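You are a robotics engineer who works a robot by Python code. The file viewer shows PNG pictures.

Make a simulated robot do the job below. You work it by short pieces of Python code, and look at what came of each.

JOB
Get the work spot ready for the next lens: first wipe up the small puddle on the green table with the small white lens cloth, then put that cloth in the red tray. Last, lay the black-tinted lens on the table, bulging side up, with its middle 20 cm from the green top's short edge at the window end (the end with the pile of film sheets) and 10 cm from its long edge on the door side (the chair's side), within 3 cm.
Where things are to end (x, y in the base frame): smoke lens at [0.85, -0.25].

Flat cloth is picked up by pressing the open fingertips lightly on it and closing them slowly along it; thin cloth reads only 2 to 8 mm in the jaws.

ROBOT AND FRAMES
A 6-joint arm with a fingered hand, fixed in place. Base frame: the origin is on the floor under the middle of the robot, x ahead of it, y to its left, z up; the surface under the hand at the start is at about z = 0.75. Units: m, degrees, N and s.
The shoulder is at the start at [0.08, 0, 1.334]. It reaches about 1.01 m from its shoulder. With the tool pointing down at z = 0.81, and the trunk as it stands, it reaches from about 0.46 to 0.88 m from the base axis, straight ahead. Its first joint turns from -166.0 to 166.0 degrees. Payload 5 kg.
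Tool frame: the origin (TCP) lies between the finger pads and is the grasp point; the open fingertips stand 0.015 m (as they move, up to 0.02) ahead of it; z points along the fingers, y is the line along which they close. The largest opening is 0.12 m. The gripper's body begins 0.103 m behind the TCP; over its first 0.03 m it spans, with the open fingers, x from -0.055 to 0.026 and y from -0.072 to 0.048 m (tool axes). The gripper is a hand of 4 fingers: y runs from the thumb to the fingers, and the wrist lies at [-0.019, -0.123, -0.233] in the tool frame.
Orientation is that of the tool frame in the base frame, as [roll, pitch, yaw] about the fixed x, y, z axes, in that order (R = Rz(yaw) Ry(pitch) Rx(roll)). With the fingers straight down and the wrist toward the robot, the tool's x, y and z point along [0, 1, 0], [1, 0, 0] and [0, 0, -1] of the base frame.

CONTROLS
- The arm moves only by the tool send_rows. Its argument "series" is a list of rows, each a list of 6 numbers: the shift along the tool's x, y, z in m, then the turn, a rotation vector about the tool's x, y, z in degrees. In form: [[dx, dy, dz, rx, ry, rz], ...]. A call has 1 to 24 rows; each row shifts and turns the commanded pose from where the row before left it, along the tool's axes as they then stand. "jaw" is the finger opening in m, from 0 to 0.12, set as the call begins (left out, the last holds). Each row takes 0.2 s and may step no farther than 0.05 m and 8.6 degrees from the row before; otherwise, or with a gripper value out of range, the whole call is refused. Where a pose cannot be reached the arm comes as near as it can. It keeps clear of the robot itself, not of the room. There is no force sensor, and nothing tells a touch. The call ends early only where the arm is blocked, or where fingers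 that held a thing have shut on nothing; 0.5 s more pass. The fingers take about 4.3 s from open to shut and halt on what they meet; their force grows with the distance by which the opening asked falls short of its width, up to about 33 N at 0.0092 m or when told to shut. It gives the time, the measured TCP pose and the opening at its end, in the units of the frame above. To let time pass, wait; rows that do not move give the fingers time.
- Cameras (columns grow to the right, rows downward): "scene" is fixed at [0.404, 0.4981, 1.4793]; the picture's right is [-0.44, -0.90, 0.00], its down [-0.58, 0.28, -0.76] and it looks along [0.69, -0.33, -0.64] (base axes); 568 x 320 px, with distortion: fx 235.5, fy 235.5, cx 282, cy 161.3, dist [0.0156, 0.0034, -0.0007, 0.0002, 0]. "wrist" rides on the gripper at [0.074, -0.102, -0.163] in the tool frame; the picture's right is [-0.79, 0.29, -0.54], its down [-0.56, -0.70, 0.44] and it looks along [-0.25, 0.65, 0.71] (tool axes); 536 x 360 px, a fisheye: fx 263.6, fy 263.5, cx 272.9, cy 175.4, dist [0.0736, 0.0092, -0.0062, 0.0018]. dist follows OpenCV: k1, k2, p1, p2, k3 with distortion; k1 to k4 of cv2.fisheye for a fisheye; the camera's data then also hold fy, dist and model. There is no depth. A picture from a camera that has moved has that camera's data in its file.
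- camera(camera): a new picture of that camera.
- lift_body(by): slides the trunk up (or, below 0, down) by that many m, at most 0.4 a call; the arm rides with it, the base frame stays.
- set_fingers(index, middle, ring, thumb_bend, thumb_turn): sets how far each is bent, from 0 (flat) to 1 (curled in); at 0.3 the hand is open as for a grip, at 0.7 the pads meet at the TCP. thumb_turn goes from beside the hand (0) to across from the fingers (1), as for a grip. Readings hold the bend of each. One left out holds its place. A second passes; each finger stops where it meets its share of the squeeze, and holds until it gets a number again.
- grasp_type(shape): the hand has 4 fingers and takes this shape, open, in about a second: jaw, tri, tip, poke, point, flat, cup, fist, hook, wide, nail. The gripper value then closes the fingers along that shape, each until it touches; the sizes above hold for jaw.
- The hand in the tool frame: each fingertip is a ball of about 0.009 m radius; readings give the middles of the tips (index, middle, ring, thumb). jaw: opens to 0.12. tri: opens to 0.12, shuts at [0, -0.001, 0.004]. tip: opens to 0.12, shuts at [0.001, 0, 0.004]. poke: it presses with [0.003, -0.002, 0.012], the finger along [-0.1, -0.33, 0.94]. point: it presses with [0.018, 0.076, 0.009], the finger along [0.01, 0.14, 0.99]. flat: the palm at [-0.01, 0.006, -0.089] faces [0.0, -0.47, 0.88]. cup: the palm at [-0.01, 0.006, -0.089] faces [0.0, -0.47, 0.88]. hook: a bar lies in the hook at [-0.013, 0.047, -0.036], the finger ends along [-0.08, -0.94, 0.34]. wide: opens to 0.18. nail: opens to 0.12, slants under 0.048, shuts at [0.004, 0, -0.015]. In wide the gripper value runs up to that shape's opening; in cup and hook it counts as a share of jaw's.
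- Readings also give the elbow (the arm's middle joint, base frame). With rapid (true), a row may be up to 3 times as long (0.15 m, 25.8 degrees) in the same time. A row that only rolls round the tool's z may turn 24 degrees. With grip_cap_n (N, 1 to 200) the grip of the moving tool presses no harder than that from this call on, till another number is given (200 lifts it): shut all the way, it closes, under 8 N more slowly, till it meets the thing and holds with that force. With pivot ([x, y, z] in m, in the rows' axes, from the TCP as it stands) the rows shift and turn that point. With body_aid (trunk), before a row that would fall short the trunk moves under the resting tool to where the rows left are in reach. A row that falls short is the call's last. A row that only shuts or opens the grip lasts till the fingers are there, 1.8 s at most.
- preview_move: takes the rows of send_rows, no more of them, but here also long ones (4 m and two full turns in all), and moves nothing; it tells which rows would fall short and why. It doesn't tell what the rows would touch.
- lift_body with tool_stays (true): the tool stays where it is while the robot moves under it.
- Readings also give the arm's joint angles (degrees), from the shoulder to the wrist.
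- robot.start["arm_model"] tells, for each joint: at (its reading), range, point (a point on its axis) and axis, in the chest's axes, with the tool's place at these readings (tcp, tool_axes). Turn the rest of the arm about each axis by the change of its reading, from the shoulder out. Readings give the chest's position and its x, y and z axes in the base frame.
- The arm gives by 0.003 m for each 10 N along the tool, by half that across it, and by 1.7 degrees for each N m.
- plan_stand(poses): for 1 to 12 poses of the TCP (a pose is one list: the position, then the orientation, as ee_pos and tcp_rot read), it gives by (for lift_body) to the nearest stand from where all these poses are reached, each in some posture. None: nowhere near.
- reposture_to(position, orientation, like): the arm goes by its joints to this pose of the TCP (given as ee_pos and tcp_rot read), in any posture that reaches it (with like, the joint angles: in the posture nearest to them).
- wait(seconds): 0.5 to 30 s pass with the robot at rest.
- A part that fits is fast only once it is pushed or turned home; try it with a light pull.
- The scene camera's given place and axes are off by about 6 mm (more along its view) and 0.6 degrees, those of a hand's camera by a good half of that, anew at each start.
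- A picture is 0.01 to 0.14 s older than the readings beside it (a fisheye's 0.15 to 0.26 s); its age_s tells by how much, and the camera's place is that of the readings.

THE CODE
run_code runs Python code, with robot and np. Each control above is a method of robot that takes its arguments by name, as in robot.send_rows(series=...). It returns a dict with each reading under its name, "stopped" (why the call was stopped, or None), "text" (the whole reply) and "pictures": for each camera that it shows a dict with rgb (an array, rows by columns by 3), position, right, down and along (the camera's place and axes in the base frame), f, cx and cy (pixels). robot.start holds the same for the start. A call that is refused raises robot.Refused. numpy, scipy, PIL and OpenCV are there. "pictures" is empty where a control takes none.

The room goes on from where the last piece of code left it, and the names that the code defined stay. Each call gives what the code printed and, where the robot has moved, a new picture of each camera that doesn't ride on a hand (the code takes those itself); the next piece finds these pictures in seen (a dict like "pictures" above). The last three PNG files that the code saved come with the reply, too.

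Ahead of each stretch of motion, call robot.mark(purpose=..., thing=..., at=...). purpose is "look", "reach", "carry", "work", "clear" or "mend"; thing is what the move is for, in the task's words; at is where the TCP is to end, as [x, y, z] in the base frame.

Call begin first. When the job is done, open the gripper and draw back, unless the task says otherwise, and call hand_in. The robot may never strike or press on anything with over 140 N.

Request:
begin()

```text
The code runs in /workdir/runs/start0.
time_s: 0.0
ee_pos: [0.6821, -0.2133, 1.0335]
tcp_rot: [180.0, 0.1, 90.0]
gripper_width: 0.1194
shape: jaw
bend: [0.3, 0.3, 0.3, 0.3, 0.97]
fingertips: [[0.0081, 0.0687, 0.0044], [-0.0139, 0.0689, 0.0046], [-0.0367, 0.0692, 0.0002], [0.0003, -0.0686, 0.0021]]
joint angles: [25.9, 37.8, 0.0, 101.1, 15.8, -104.2, -17.3]
elbow: [0.33, -0.1226, 1.0371]
trunk travel left (down, up): [-0.613, 0.227]
chest position: [0.0003, -0.0004, 1.3338]
chest axes: [[1.0, 0.0004, -0.0001], [-0.0004, 1.0, 0.0001], [0.0001, -0.0001, 1.0]]
at 0 s; pictures: scene
```

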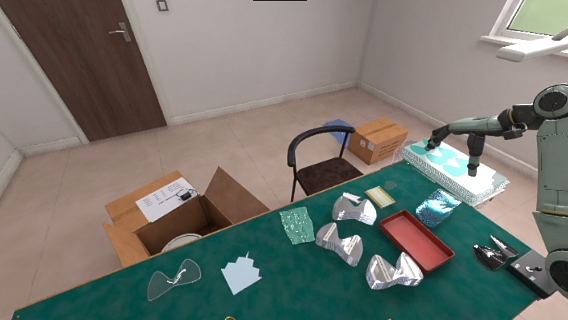

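```python
from PIL import Image
import cv2, json
s=robot.camera(camera="scene"); w=robot.camera(camera="wrist")
print(s['text']); print(w['text'])
S=s['pictures']['scene']; W=w['pictures']['wrist']
for P in (S,W): print({k:v for k,v in P.items() if k!='rgb'})
Image.fromarray(S['rgb']).resize((568*3,320*3),Image.LANCZOS).save('s.png')
Image.fromarray(W['rgb']).resize((536*3,360*3),Image.LANCZOS).save('w.png')
Image.fromarray(S['rgb'][120:320,300:568]).resize((268*6,200*6),Image.LANCZOS).save('s2.png')
print(robot.start['arm_model']); print(robot.start.keys())
```

```text
taken
taken
{'position': array([0.404 , 0.4981, 1.4793]), 'right': array([-0.4356, -0.9002,  0.    ]), 'down': array([-0.5805,  0.2809, -0.7643]), 'along': array([ 0.688 , -0.3329, -0.6449]), 'f': 235.5, 'cx': 282.0, 'cy': 161.3, 'fy': 235.5, 'dist': array([ 0.0156,  0.0034, -0.0007,  0.0002,  0.    ]), 'model': 'radial', 'age_s': 0.084}
{'position': array([ 0.5807, -0.141 ,  1.1959]), 'right': array([ 0.2887, -0.7888,  0.5426]), 'down': array([-0.6994, -0.5607, -0.4431]), 'along': array([ 0.6538, -0.2515, -0.7135]), 'f': 263.6, 'cx': 272.9, 'cy': 175.4, 'fy': 263.5, 'dist': array([ 0.0736,  0.0092, -0.0062,  0.0018]), 'model': 'fisheye', 'age_s': 0.193}
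{'at': [25.94, 37.79, 0.0, 101.06, 15.76, -104.21, -17.29], 'range': [[-164.0, 164.0], [-66.0, 124.0], [0.0, 0.0], [2.0, 147.0], [-164.0, 164.0], [-115.0, 115.0], [-172.0, 172.0]], 'point': [[0.0799, 0.0001, 0.1051], [0.0799, 0.0001, 0.0001], [0.1472, -0.0326, -0.0964], [0.3318, -0.1224, -0.2979], [0.4223, -0.1665, -0.2415], [0.559, -0.233, -0.0674], [0.6012, -0.233, -0.1233]], 'axis': [[0.0001, -0.0001, -1.0], [-0.4375, -0.8992, 0.0], [0.0, 0.0, 0.0], [-0.4375, -0.8992, 0.0], [0.5916, -0.2878, 0.7531], [-0.2371, -0.9549, -0.1786], [0.6018, 0.0, -0.7986]], 'slides': [False, False, False, False, False, False, False], 'tcp': [0.682, -0.2136, -0.3004], 'tool_axes': [[-0.0003, 1.0, -0.0003], [1.0, 0.0003, 0.0], [0.0, -0.0003, -1.0]]}
dict_keys(['stopped', 'text', 'time_s', 'ee_pos', 'tcp_rot', 'gripper_width', 'shape', 'bend', 'fingertips', 'joint angles', 'elbow', 'trunk travel left (down, up)', 'chest position', 'chest axes', 'pictures', 'arm_model'])
at 0 s; pictures: s.png, w.png, s2.png
```

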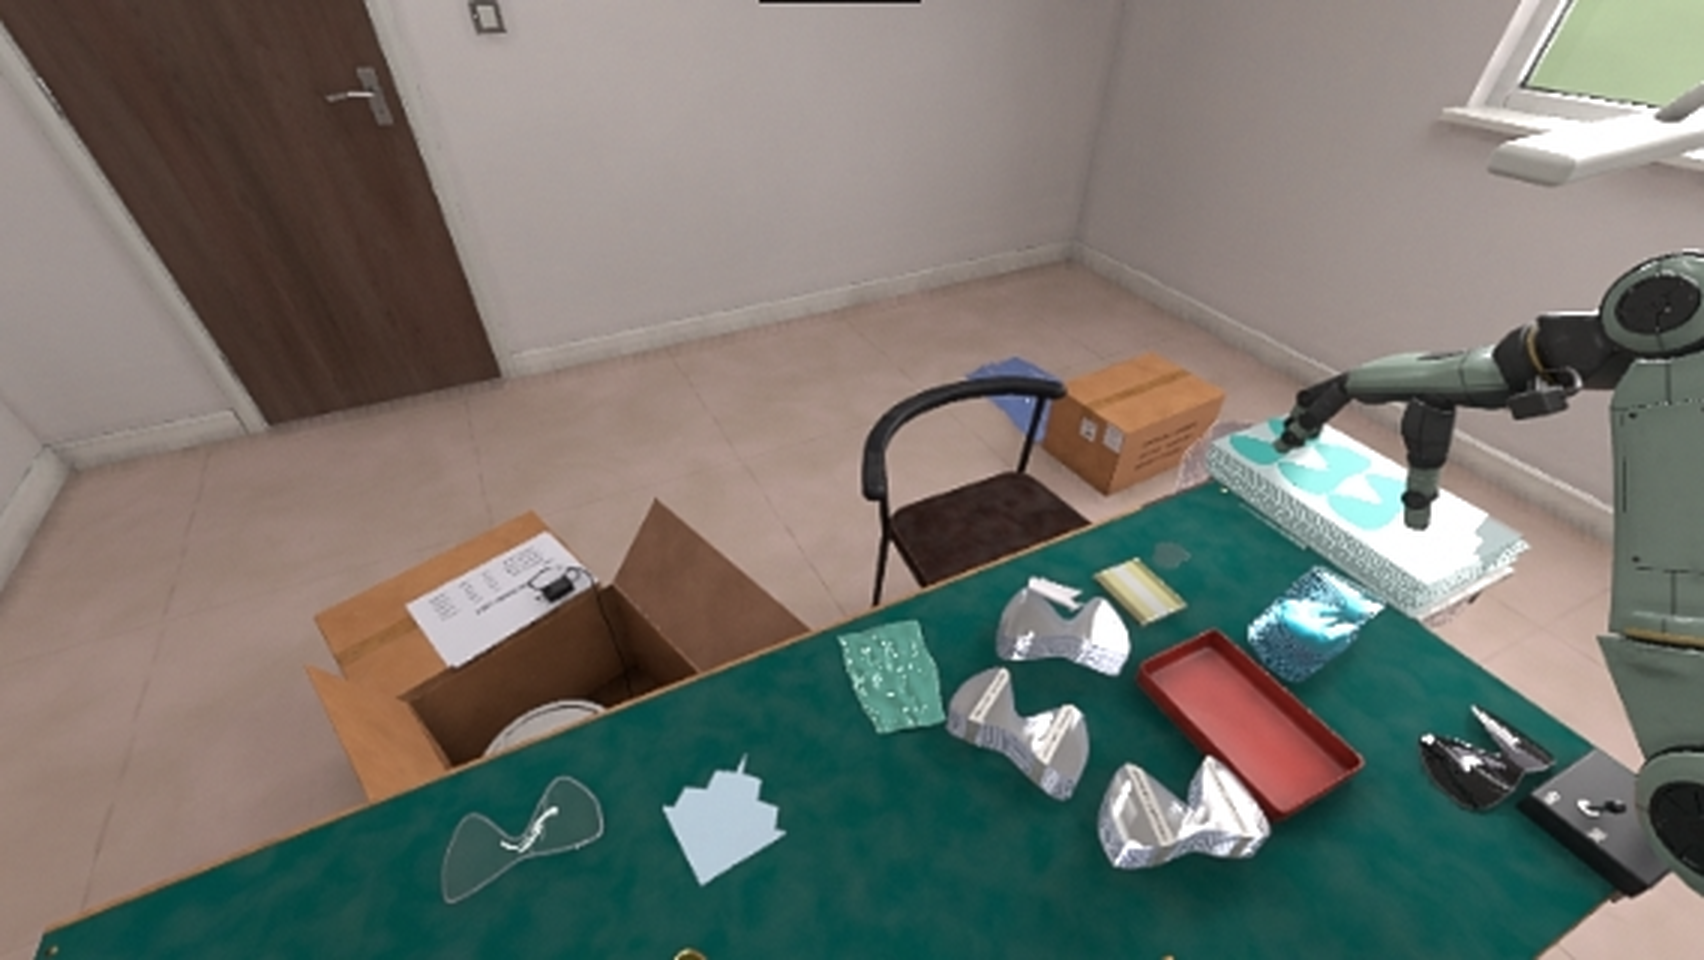

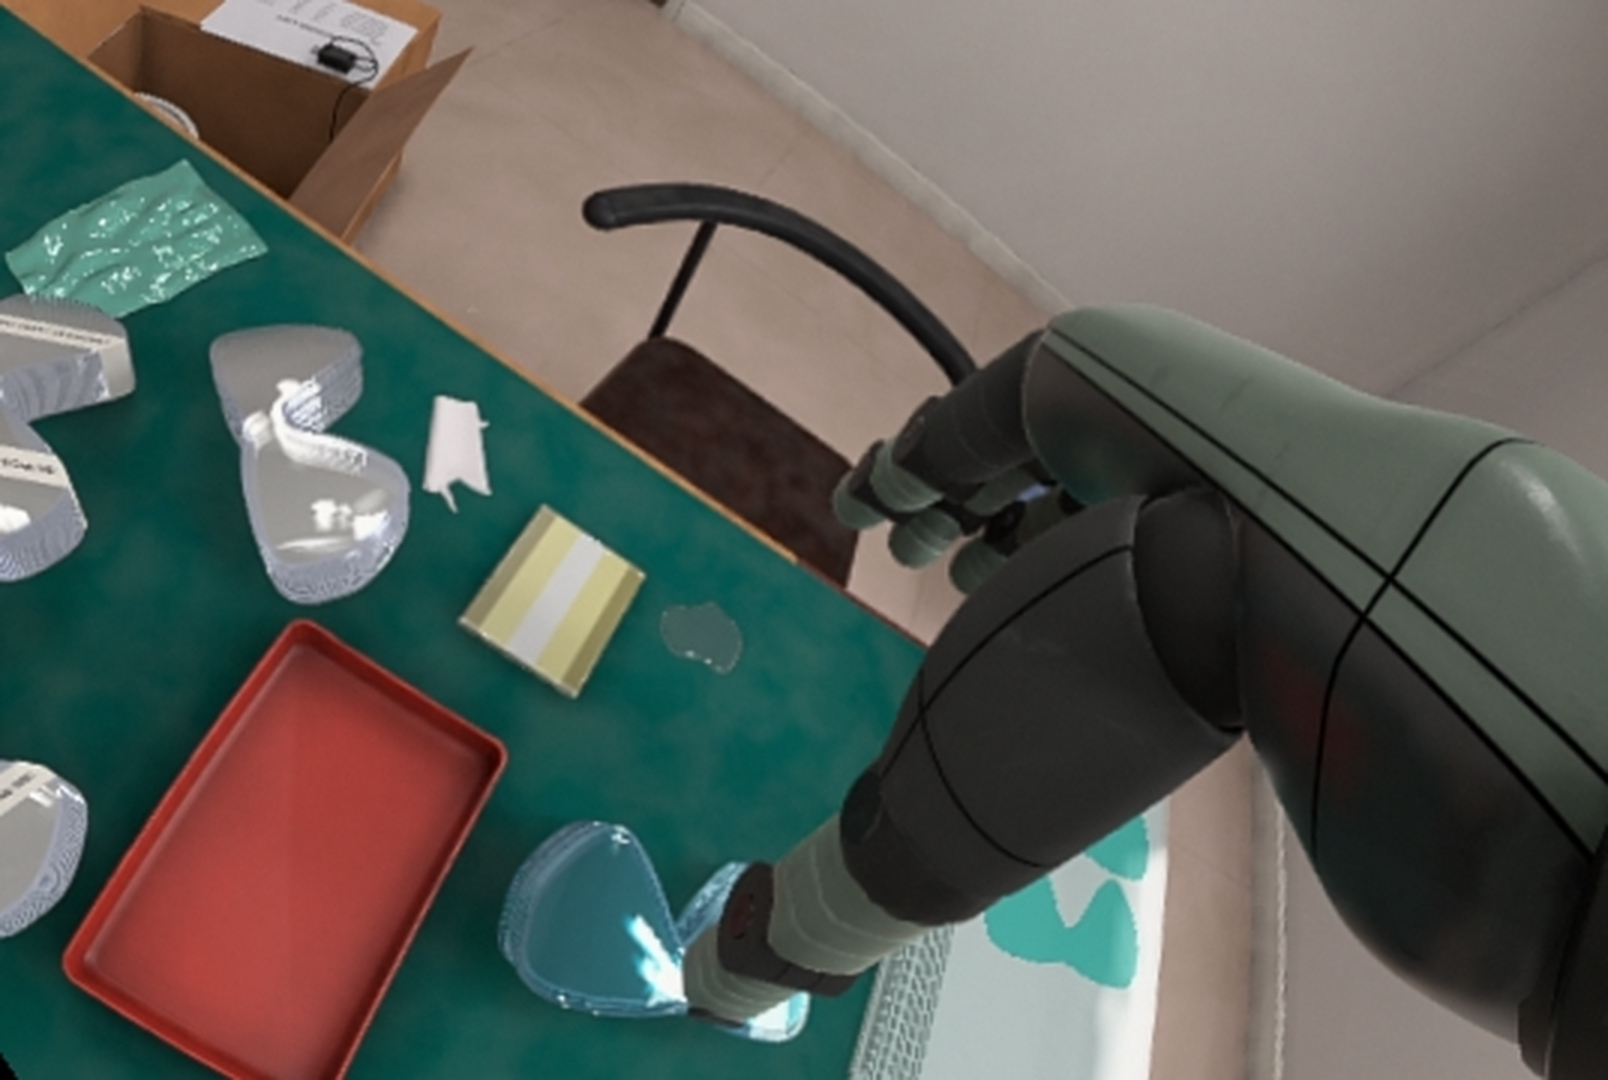

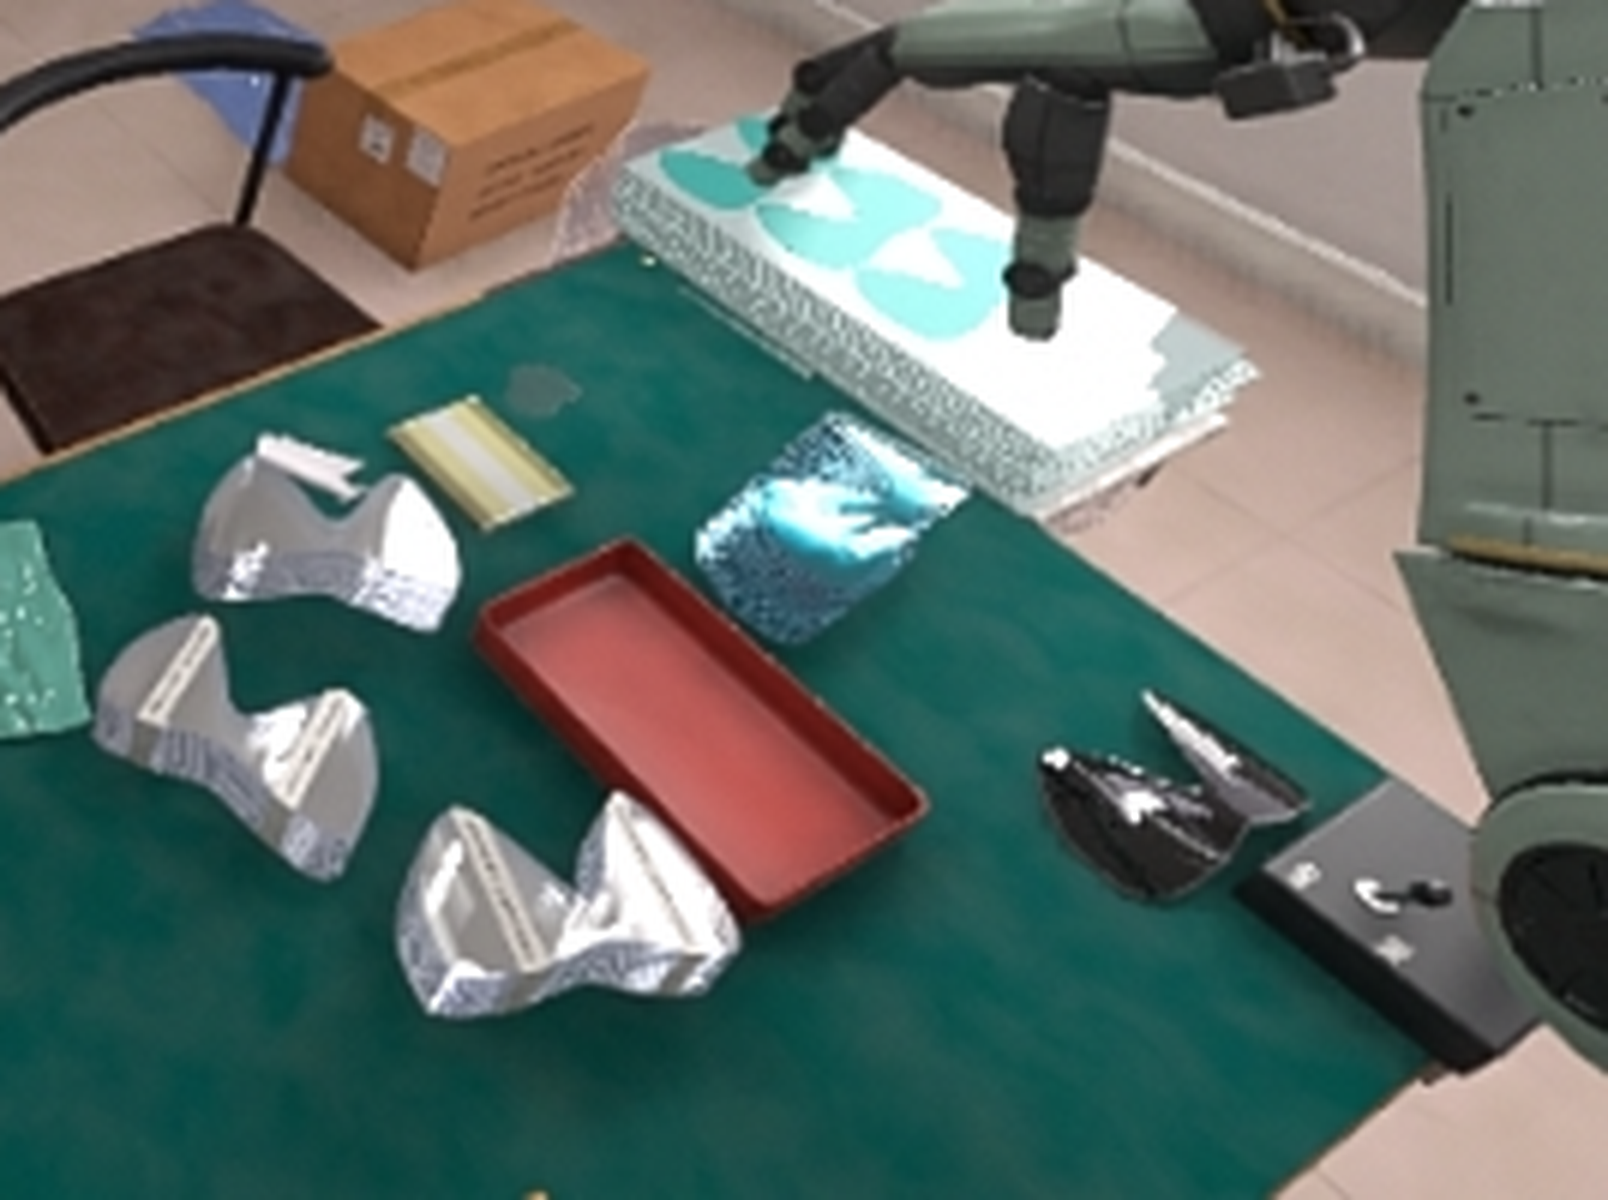

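```python
from scipy.spatial.transform import Rotation as Rot, Slerp
def Kof(P): return np.array([[P['f'],0,P['cx']],[0,P.get('fy',P['f']),P['cy']],[0,0,1.]])
def Rof(P): return np.stack([P['right'],P['down'],P['along']],1)
def ray(P,uv):
    uv=np.array(uv,float).reshape(-1,1,2)
    if P['model']=='fisheye': n=cv2.fisheye.undistortPoints(uv,Kof(P),np.array(P['dist'],float))
    else: n=cv2.undistortPoints(uv,Kof(P),np.array(P['dist'],float))
    n=n.reshape(-1,2); d=np.c_[n,np.ones(len(n))]@Rof(P).T
    return d/np.linalg.norm(d,axis=1,keepdims=True)
def onz(P,uv,z=0.75):
    d=ray(P,uv); t=(z-P['position'][2])/d[:,2]
    return P['position']+d*t[:,None]
def proj(P,X):
    X=np.array(X,float).reshape(-1,3); c=(X-P['position'])@Rof(P)
    if P['model']=='fisheye':
        r=np.hypot(c[:,0],c[:,1]); th=np.arctan2(r,c[:,2]); k=P['dist']
        td=th*(1+k[0]*th**2+k[1]*th**4+k[2]*th**6+k[3]*th**8); s=td/np.maximum(r,1e-9)
        return np.c_[P['f']*c[:,0]*s+P['cx'],P['fy']*c[:,1]*s+P['cy']]
    x=c[:,0]/c[:,2]; y=c[:,1]/c[:,2]; k1,k2,p1,p2,k3=P['dist']; r2=x*x+y*y; f=1+k1*r2+k2*r2**2+k3*r2**3
    return np.c_[P['f']*(x*f+2*p1*x*y+p2*(r2+2*x*x))+P['cx'],P['fy']*(y*f+p1*(r2+2*y*y)+2*p2*x*y)+P['cy']]
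def tri(*pairs):
    A=np.zeros((3,3)); b=np.zeros(3); L=[]
    for P,uv in pairs:
        d=ray(P,uv)[0]; M=np.eye(3)-np.outer(d,d); A+=M; b+=M@P['position']; L.append((M,P['position']))
    X=np.linalg.solve(A,b); return X,[float(np.linalg.norm(M@(X-p))) for M,p in L]
def ortho(P,x0,x1,y0,y1,z=0.75,res=0.0006,grid=0.05):
    xs=np.arange(x1,x0,-res); ys=np.arange(y1,y0,-res)
    XX,YY=np.meshgrid(xs,ys,indexing='ij'); uv=proj(P,np.c_[XX.ravel(),YY.ravel(),np.full(XX.size,z)]).astype(np.float32)
    im=cv2.remap(np.ascontiguousarray(P['rgb']),uv[:,0].reshape(XX.shape),uv[:,1].reshape(XX.shape),cv2.INTER_CUBIC)
    if grid:
        for x in np.arange(np.ceil(x0/grid)*grid,x1,grid):
            r=int(round((x1-x)/res)); cv2.line(im,(0,r),(im.shape[1],r),(255,255,0),1); cv2.putText(im,'%.2f'%x,(2,r-2),0,0.45,(255,255,0),1)
        for y in np.arange(np.ceil(y0/grid)*grid,y1,grid):
            c=int(round((y1-y)/res)); cv2.line(im,(c,0),(c,im.shape[0]),(255,255,0),1); cv2.putText(im,'%.2f'%y,(c+2,12),0,0.45,(255,255,0),1)
    return im
def crop(P,u0,u1,v0,v1,k=8,name='c.png',pts=None,gam=1.0):
    a=P['rgb'][v0:v1,u0:u1]
    if gam!=1: a=(255*(a/255.)**gam).astype(np.uint8)
    im=np.array(Image.fromarray(a).resize(((u1-u0)*k,(v1-v0)*k),Image.BICUBIC))
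    for u in range((u0//10+1)*10,u1,10):
        c=int((u-u0+0.5)*k); cv2.line(im,(c,0),(c,8),(255,255,0),1); cv2.putText(im,str(u),(c-12,22),0,0.4,(255,255,0),1)
    for v in range((v0//10+1)*10,v1,10):
        r=int((v-v0+0.5)*k); cv2.line(im,(0,r),(8,r),(255,255,0),1); cv2.putText(im,str(v),(10,r+4),0,0.4,(255,255,0),1)
    if pts is not None:
        for p in pts: cv2.circle(im,(int((p[0]-u0+0.5)*k),int((p[1]-v0+0.5)*k)),2,(255,0,255),-1)
    Image.fromarray(im).save(name); return im
def avgpic(cam,n=8):
    Ps=[robot.camera(camera=cam)['pictures'][cam] for _ in range(n)]
    P=dict(Ps[-1]); P['rgb']=np.mean([p['rgb'] for p in Ps],0).round().astype(np.uint8); return P
np.set_printoptions(precision=4,suppress=True)
S0=avgpic('scene',4); W0=avgpic('wrist',4)
Image.fromarray(ortho(S0,0.25,1.0,-0.55,0.35,res=0.0007)).save('o.png')
crop(S0,460,545,220,290,14,'c1.png',gam=0.6)
crop(W0,125,265,115,245,9,'c2.png')
# yellow cloth corners
for a,b in [((300+388/6-.5,120+433/6-.5),(545/3-.5,505/3-.5)),((300+474/6-.5,120+396/6-.5),(645/3-.5,574/3-.5)),((300+574/6-.5,120+490/6-.5),(575/3-.5,697/3-.5)),((300+486/6-.5,120+531/6-.5),(459/3-.5,622/3-.5)),((300+540/6-.5,120+390/6-.5),(702/3-.5,636/3-.5))]:
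    print(tri((S0,a),(W0,b)),onz(S0,a),onz(W0,b))
```

```text
(array([ 0.8715, -0.1159,  0.7332]), [0.003523401677442859, 0.0035234016774430776]) [[ 0.8569 -0.1005  0.75  ]] [[ 0.865  -0.1168  0.75  ]]
(array([ 0.8735, -0.199 ,  0.7303]), [0.0025427708833586863, 0.0025427708833586737]) [[ 0.8582 -0.1793  0.75  ]] [[ 0.864  -0.1967  0.75  ]]
(array([ 0.7747, -0.1992,  0.7256]), [0.0008086721631014998, 0.0008086721631016955]) [[ 0.7636 -0.1769  0.75  ]] [[ 0.7639 -0.1962  0.75  ]]
(array([ 0.7715, -0.1141,  0.7325]), [6.658772081009719e-05, 6.65877208099437e-05]) [[ 0.7628 -0.0997  0.75  ]] [[ 0.7643 -0.1151  0.75  ]]
(array([ 0.8636, -0.2575,  0.7192]), [0.002312341586631297, 0.0023123415866314937]) [[ 0.8424 -0.2258  0.75  ]] [[ 0.8478 -0.2503  0.75  ]]
at 0 s; pictures: o.png, c1.png, c2.png
```

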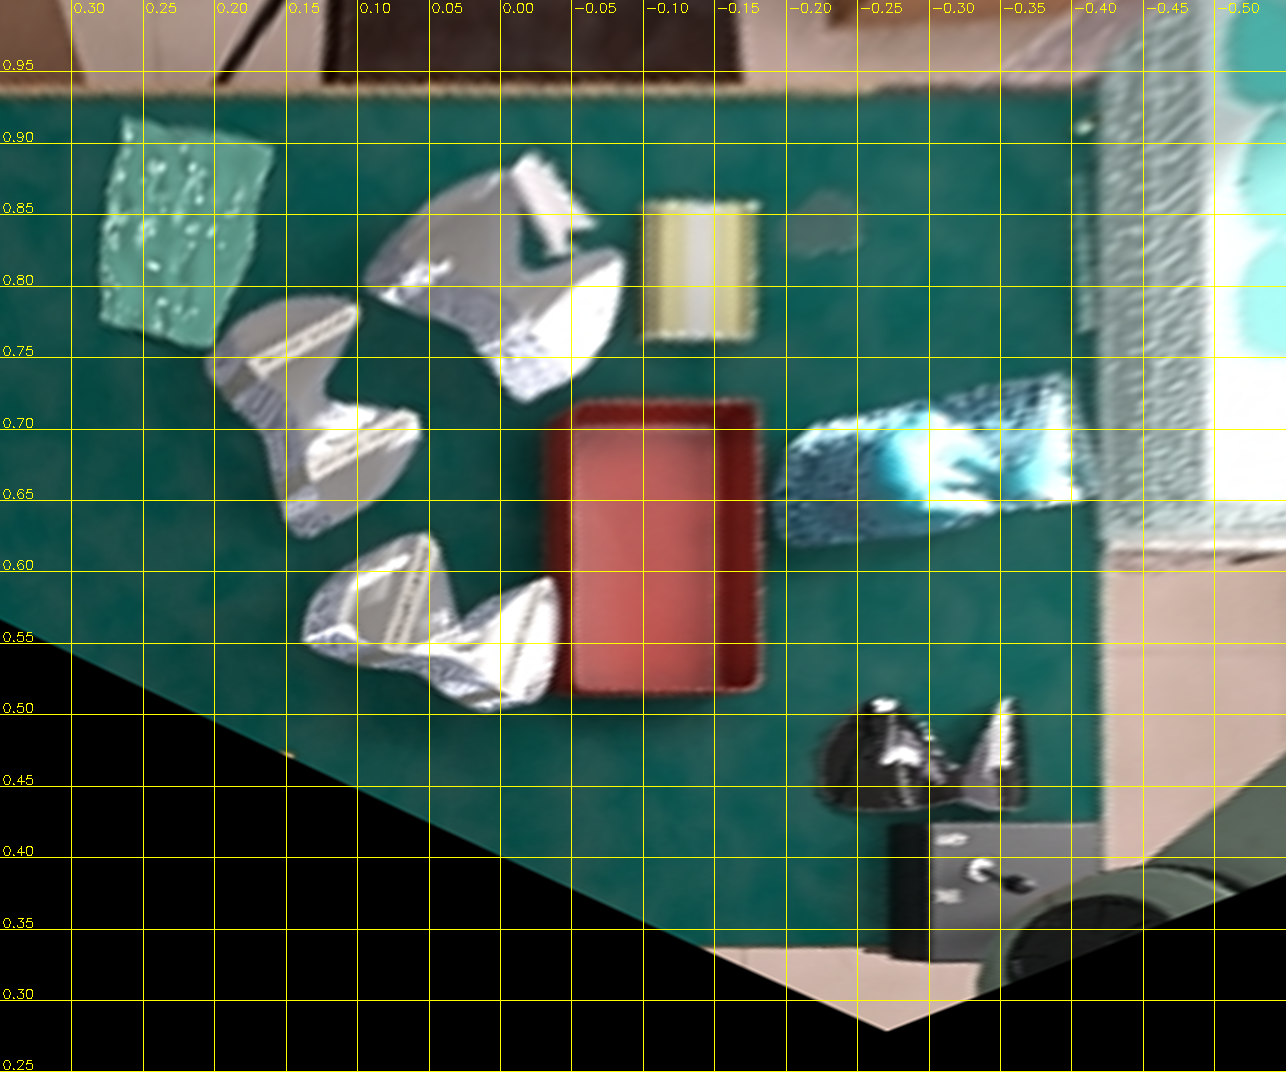

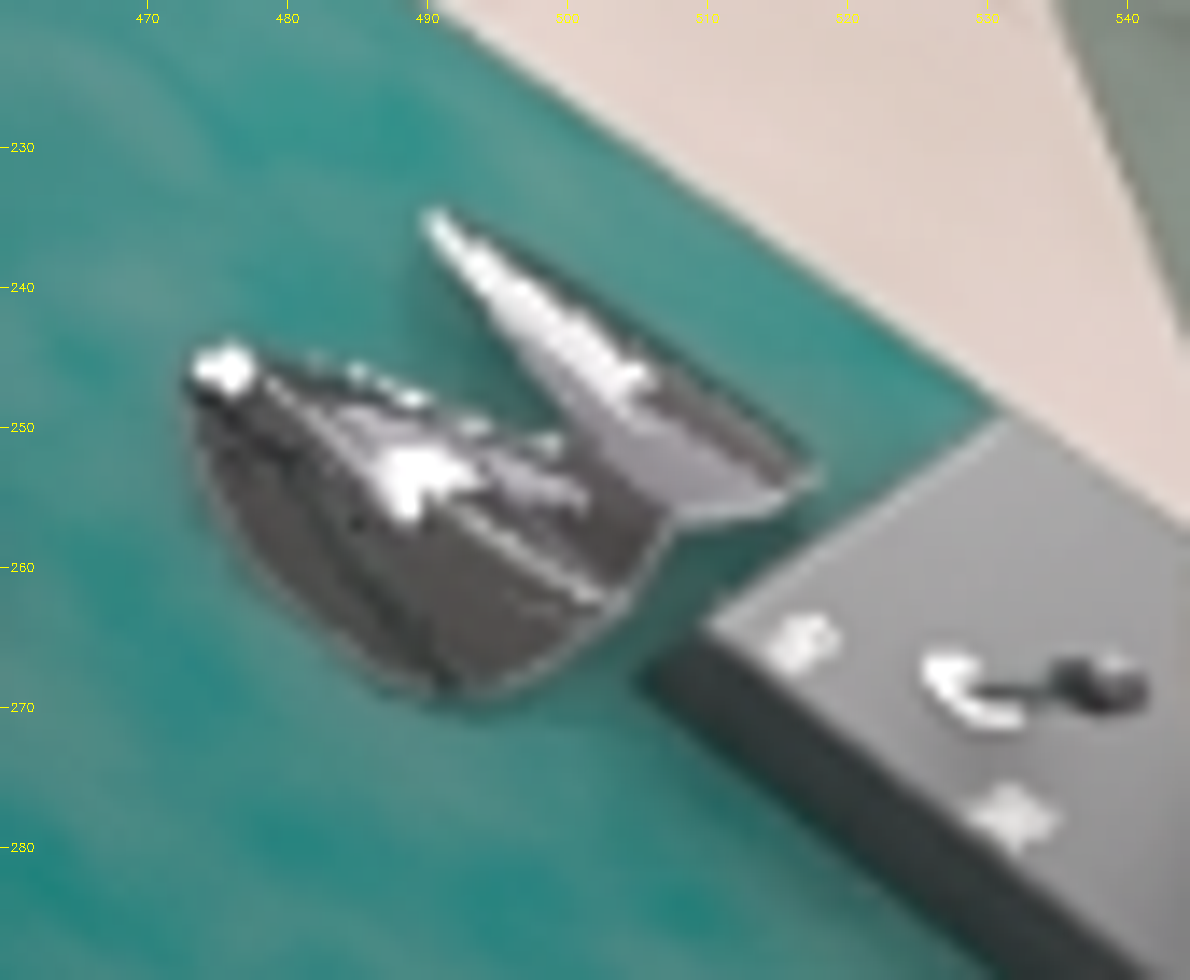

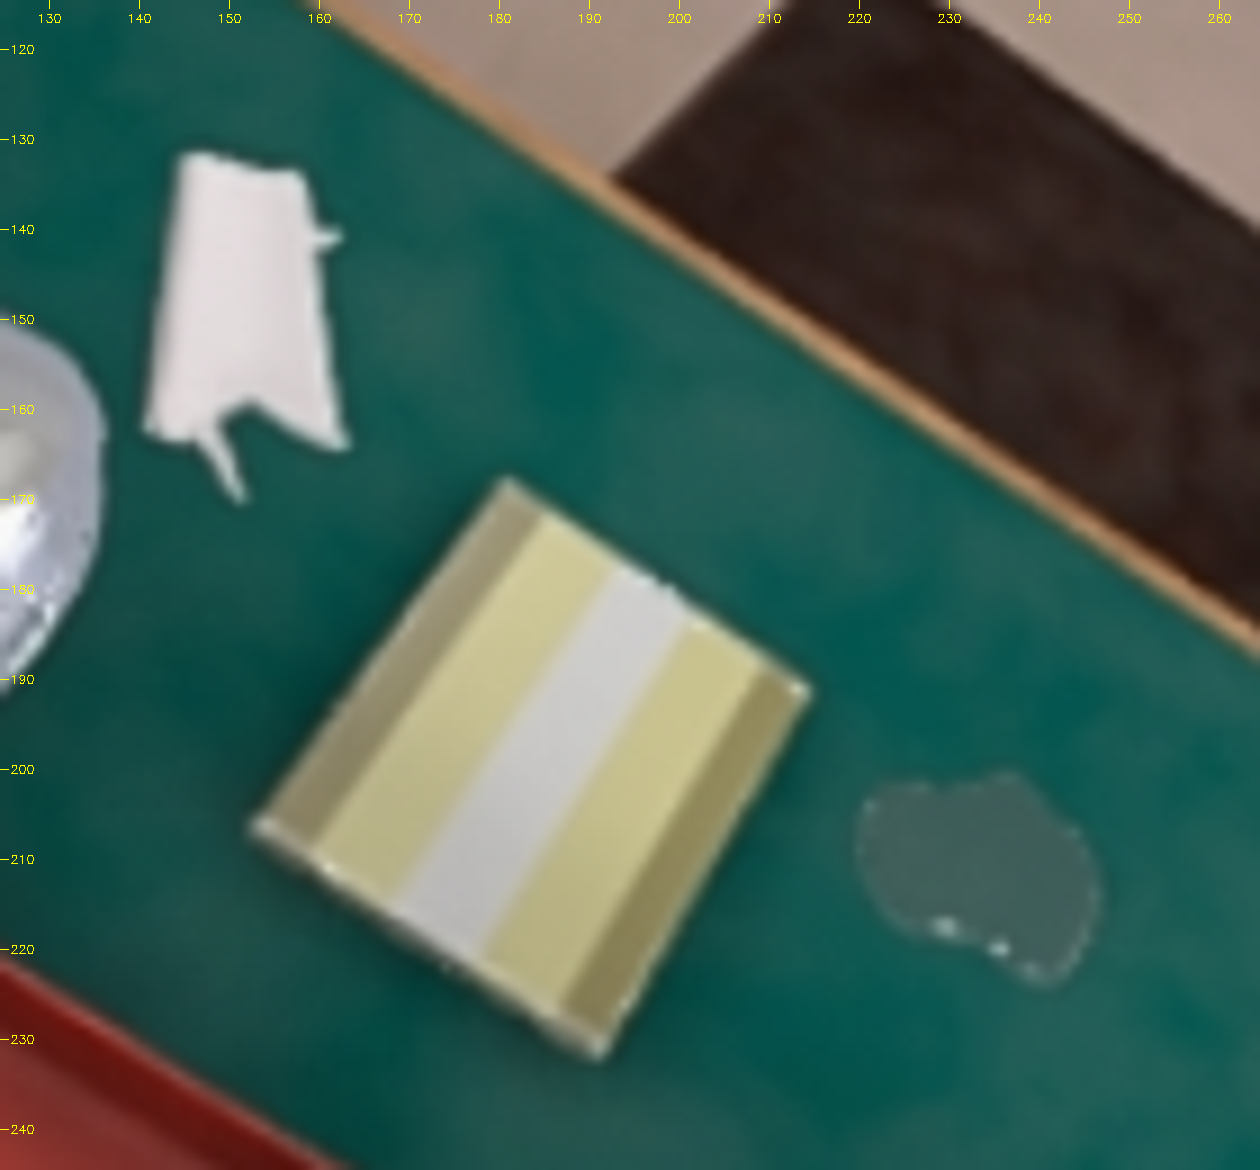

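```python
def Rm(rpy): return Rot.from_euler('xyz',rpy,degrees=True).as_matrix()
st=robot.start
p0=np.array(st['ee_pos']); R0=Rm(st['tcp_rot'])
tips=p0+np.array(st['fingertips'])@R0.T
Image.fromarray(ortho(W0,0.45,1.0,-0.50,0.25,res=0.0006)).save('o.png')
crop(S0,415,500,125,190,14,'c1.png',pts=proj(S0,tips),gam=0.7)
crop(W0,215,350,135,360,5,'c2.png',pts=proj(W0,tips),gam=0.7)
print(proj(S0,tips),proj(W0,tips))
```

```text
[[431.8634 144.2058]
 [436.5387 142.4596]
 [441.8931 139.5099]
 [477.4176 168.6527]] [[282.7803 165.7267]
 [300.5898 178.7508]
 [321.0826 189.5489]
 [237.2903 315.2362]]
at 0 s; pictures: o.png, c1.png, c2.png
```

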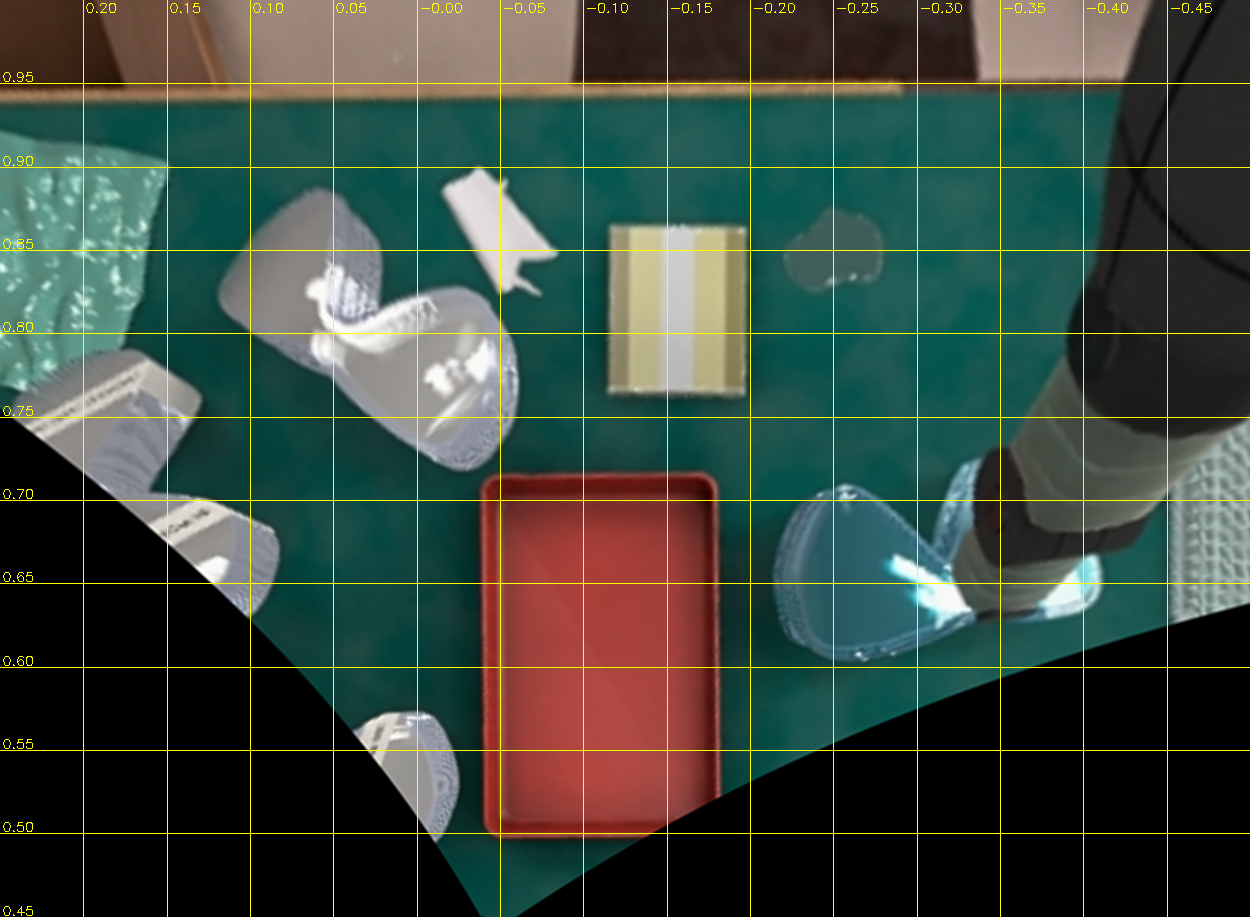

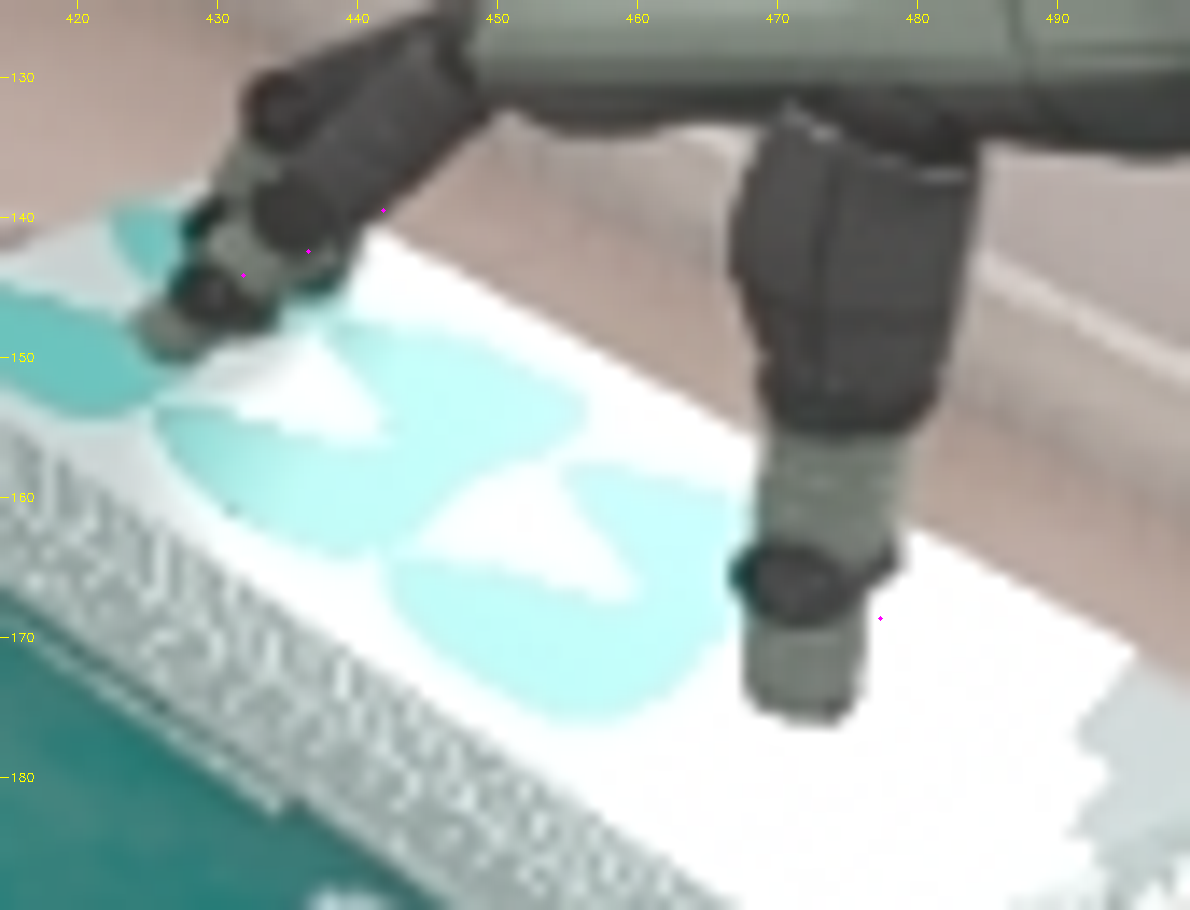

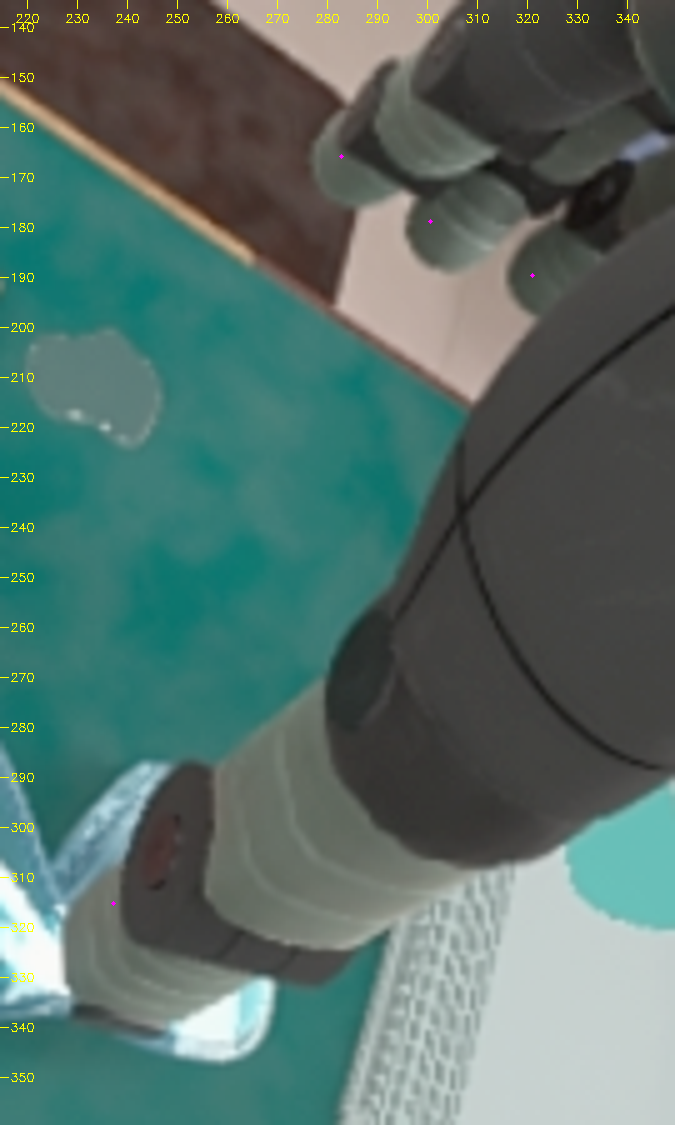

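```python
from scipy.optimize import least_squares
AM=robot.start['arm_model']
def fk(q,chest):
    T=np.eye(4)
    for i in range(7):
        a=np.array(AM['axis'][i]); 
        if np.linalg.norm(a)<.5: continue
        a=a/np.linalg.norm(a); p=np.array(AM['point'][i]); R=Rot.from_rotvec(a*np.radians(q[i]-AM['at'][i])).as_matrix()
        M=np.eye(4); M[:3,:3]=R; M[:3,3]=p-R@p; T=T@M
    return T[:3,:3]@np.array(AM['tcp'])+T[:3,3]+np.array([0,0,chest]), T[:3,:3]@np.array(AM['tool_axes']).T
def ik(p,R,chest,q0=None):
    q0=np.array(AM['at'] if q0 is None else q0,float); idx=[0,1,3,4,5,6]
    def f(x):
        q=np.zeros(7); q[idx]=x; pp,RR=fk(q,chest)
        return np.r_[(pp-p)*1000,Rot.from_matrix(RR@R.T).as_rotvec()*300]
    rg=np.array(AM['range'])[idx]
    r=least_squares(f,np.clip(q0[idx],rg[:,0]+.01,rg[:,1]-.01),bounds=(rg[:,0],rg[:,1])); q=np.zeros(7); q[idx]=r.x
    return q.round(1),round(float(np.linalg.norm(r.fun)),1)
poses=[[0.862,-0.05,0.763,180,0,35],[0.88,-0.25,0.763,180,0,35],[0.88,-0.28,0.763,180,0,60],[0.60,-0.11,0.78,180,0,45],[0.475,-0.29,0.77,180,0,90],[0.475,-0.29,0.77,180,0,45],[0.475,-0.31,0.76,180,0,0],[0.85,-0.25,0.77,180,0,90],[0.85,-0.25,0.77,180,0,45]]
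for ch in (1.334,1.27,1.22,1.17):
    print(ch)
    for P in poses: print('  ',P,*ik(np.array(P[:3]),Rm(P[3:]),ch))
print(robot.plan_stand(poses=poses)['text'])
crop(S0,325,425,170,230,14,'c1.png')
crop(S0,130,330,195,310,7,'c2.png')
crop(S0,360,470,180,295,10,'c3.png')
```

```text
1.334
   [0.862, -0.05, 0.763, 180, 0, 35] [ -3.   58.3   0.   11.9 -38.6 -53.2  76.8] 19.7
   [0.88, -0.25, 0.763, 180, 0, 35] [ 13.1  58.8   0.   11.9 -34.3 -42.4  61.4] 47.5
   [0.88, -0.28, 0.763, 180, 0, 60] [ 19.   58.6   0.   11.9 -12.6 -31.2  19.6] 42.4
   [0.6, -0.11, 0.78, 180, 0, 45] [  5.    7.    0.  102.7 -23.1 -80.5  37.8] 0.0
   [0.475, -0.29, 0.77, 180, 0, 90] [ 48.7   5.5   0.  102.9  27.1 -82.8 -45.9] 0.0
   [0.475, -0.29, 0.77, 180, 0, 45] [ 36.4  -0.9   0.  110.3  -5.4 -72.8   8.5] 0.0
   [0.475, -0.31, 0.76, 180, 0, 0] [ 26.5   6.2   0.  100.2 -32.6 -88.3  59.2] 0.0
   [0.85, -0.25, 0.77, 180, 0, 90] [ 22.4  58.8   0.   11.9  21.8 -36.  -35.8] 21.0
   [0.85, -0.25, 0.77, 180, 0, 45] [ 14.9  58.7   0.   11.9 -27.8 -39.6  46.7] 14.4
1.27
   [0.862, -0.05, 0.763, 180, 0, 35] [ -3.2  59.    0.   21.  -35.  -63.2  69.8] 0.0
   [0.88, -0.25, 0.763, 180, 0, 35] [ 12.9  63.5   0.   11.9 -31.7 -48.2  57.6] 25.5
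   [0.88, -0.28, 0.763, 180, 0, 60] [ 19.   63.3   0.   11.9 -10.8 -37.5  17.4] 19.5
   [0.6, -0.11, 0.78, 180, 0, 45] [  5.    9.8   0.  110.3 -22.7 -90.2  33.7] 0.0
   [0.475, -0.29, 0.77, 180, 0, 90] [ 48.7   8.1   0.  110.8  26.9 -92.2 -41.1] 0.0
   [0.475, -0.29, 0.77, 180, 0, 45] [ 36.4   2.    0.  118.4  -5.2 -83.7   7.5] 0.0
   [0.475, -0.31, 0.76, 180, 0, 0] [ 26.5   8.6   0.  108.4 -32.9 -97.1  53.5] 0.0
   [0.85, -0.25, 0.77, 180, 0, 90] [ 22.6  61.2   0.   17.4  19.  -45.4 -32. ] 0.0
   [0.85, -0.25, 0.77, 180, 0, 45] [ 14.8  55.4   0.   29.7 -22.  -54.1  38.2] 0.0
1.22
   [0.862, -0.05, 0.763, 180, 0, 35] [ -3.2  54.9   0.   38.  -32.2 -74.   62.1] 0.0
   [0.88, -0.25, 0.763, 180, 0, 35] [ 12.8  67.3   0.   11.9 -30.1 -52.8  54.9] 11.6
   [0.88, -0.28, 0.763, 180, 0, 60] [ 19.   67.2   0.   11.9  -9.8 -42.5  16. ] 5.3
   [0.6, -0.11, 0.78, 180, 0, 45] [  5.   13.2   0.  115.2 -23.  -97.7  30.6] 0.0
   [0.475, -0.29, 0.77, 180, 0, 90] [ 48.7  11.3   0.  115.8  27.3 -99.6 -37.4] 0.0
   [0.475, -0.29, 0.77, 180, 0, 45] [ 36.4   5.5   0.  123.6  -5.2 -92.4   6.7] 0.0
   [0.475, -0.31, 0.76, 180, 0, 0] [  26.5   11.6    0.   113.6  -33.7 -103.9   48.9] 0.0
   [0.85, -0.25, 0.77, 180, 0, 90] [ 22.6  56.1   0.   36.6  15.7 -58.9 -26.7] 0.0
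   [0.85, -0.25, 0.77, 180, 0, 45] [ 14.8  53.5   0.   41.9 -19.7 -63.8  33.9] 0.0
1.17
   [0.862, -0.05, 0.763, 180, 0, 35] [ -3.2  55.    0.   46.1 -31.2 -81.   57.7] 0.0
   [0.88, -0.25, 0.763, 180, 0, 35] [ 12.7  71.2   0.   11.9 -28.7 -57.4  52.5] 0.7
   [0.88, -0.28, 0.763, 180, 0, 60] [ 19.   63.8   0.   27.7  -8.  -55.4  13.4] 0.0
   [0.6, -0.11, 0.78, 180, 0, 45] [   5.    17.4    0.   119.   -23.6 -105.2   27.3] 0.0
   [0.475, -0.29, 0.77, 180, 0, 90] [  48.7   15.5    0.   119.9   28.2 -106.9  -33.4] 0.0
   [0.475, -0.29, 0.77, 180, 0, 45] [  36.4   10.1    0.   127.9   -5.3 -101.3    5.9] 0.0
   [0.475, -0.31, 0.76, 180, 0, 0] [  26.5   15.5    0.   117.9  -35.1 -110.6   44.1] 0.0
   [0.85, -0.25, 0.77, 180, 0, 90] [ 22.6  56.2   0.   44.8  14.6 -66.9 -24.2] 0.0
   [0.85, -0.25, 0.77, 180, 0, 45] [ 14.8  54.1   0.   49.1 -18.7 -71.1  31.2] 0.0
by: None
at 0 s; pictures: scene, c1.png, c2.png, c3.png
```

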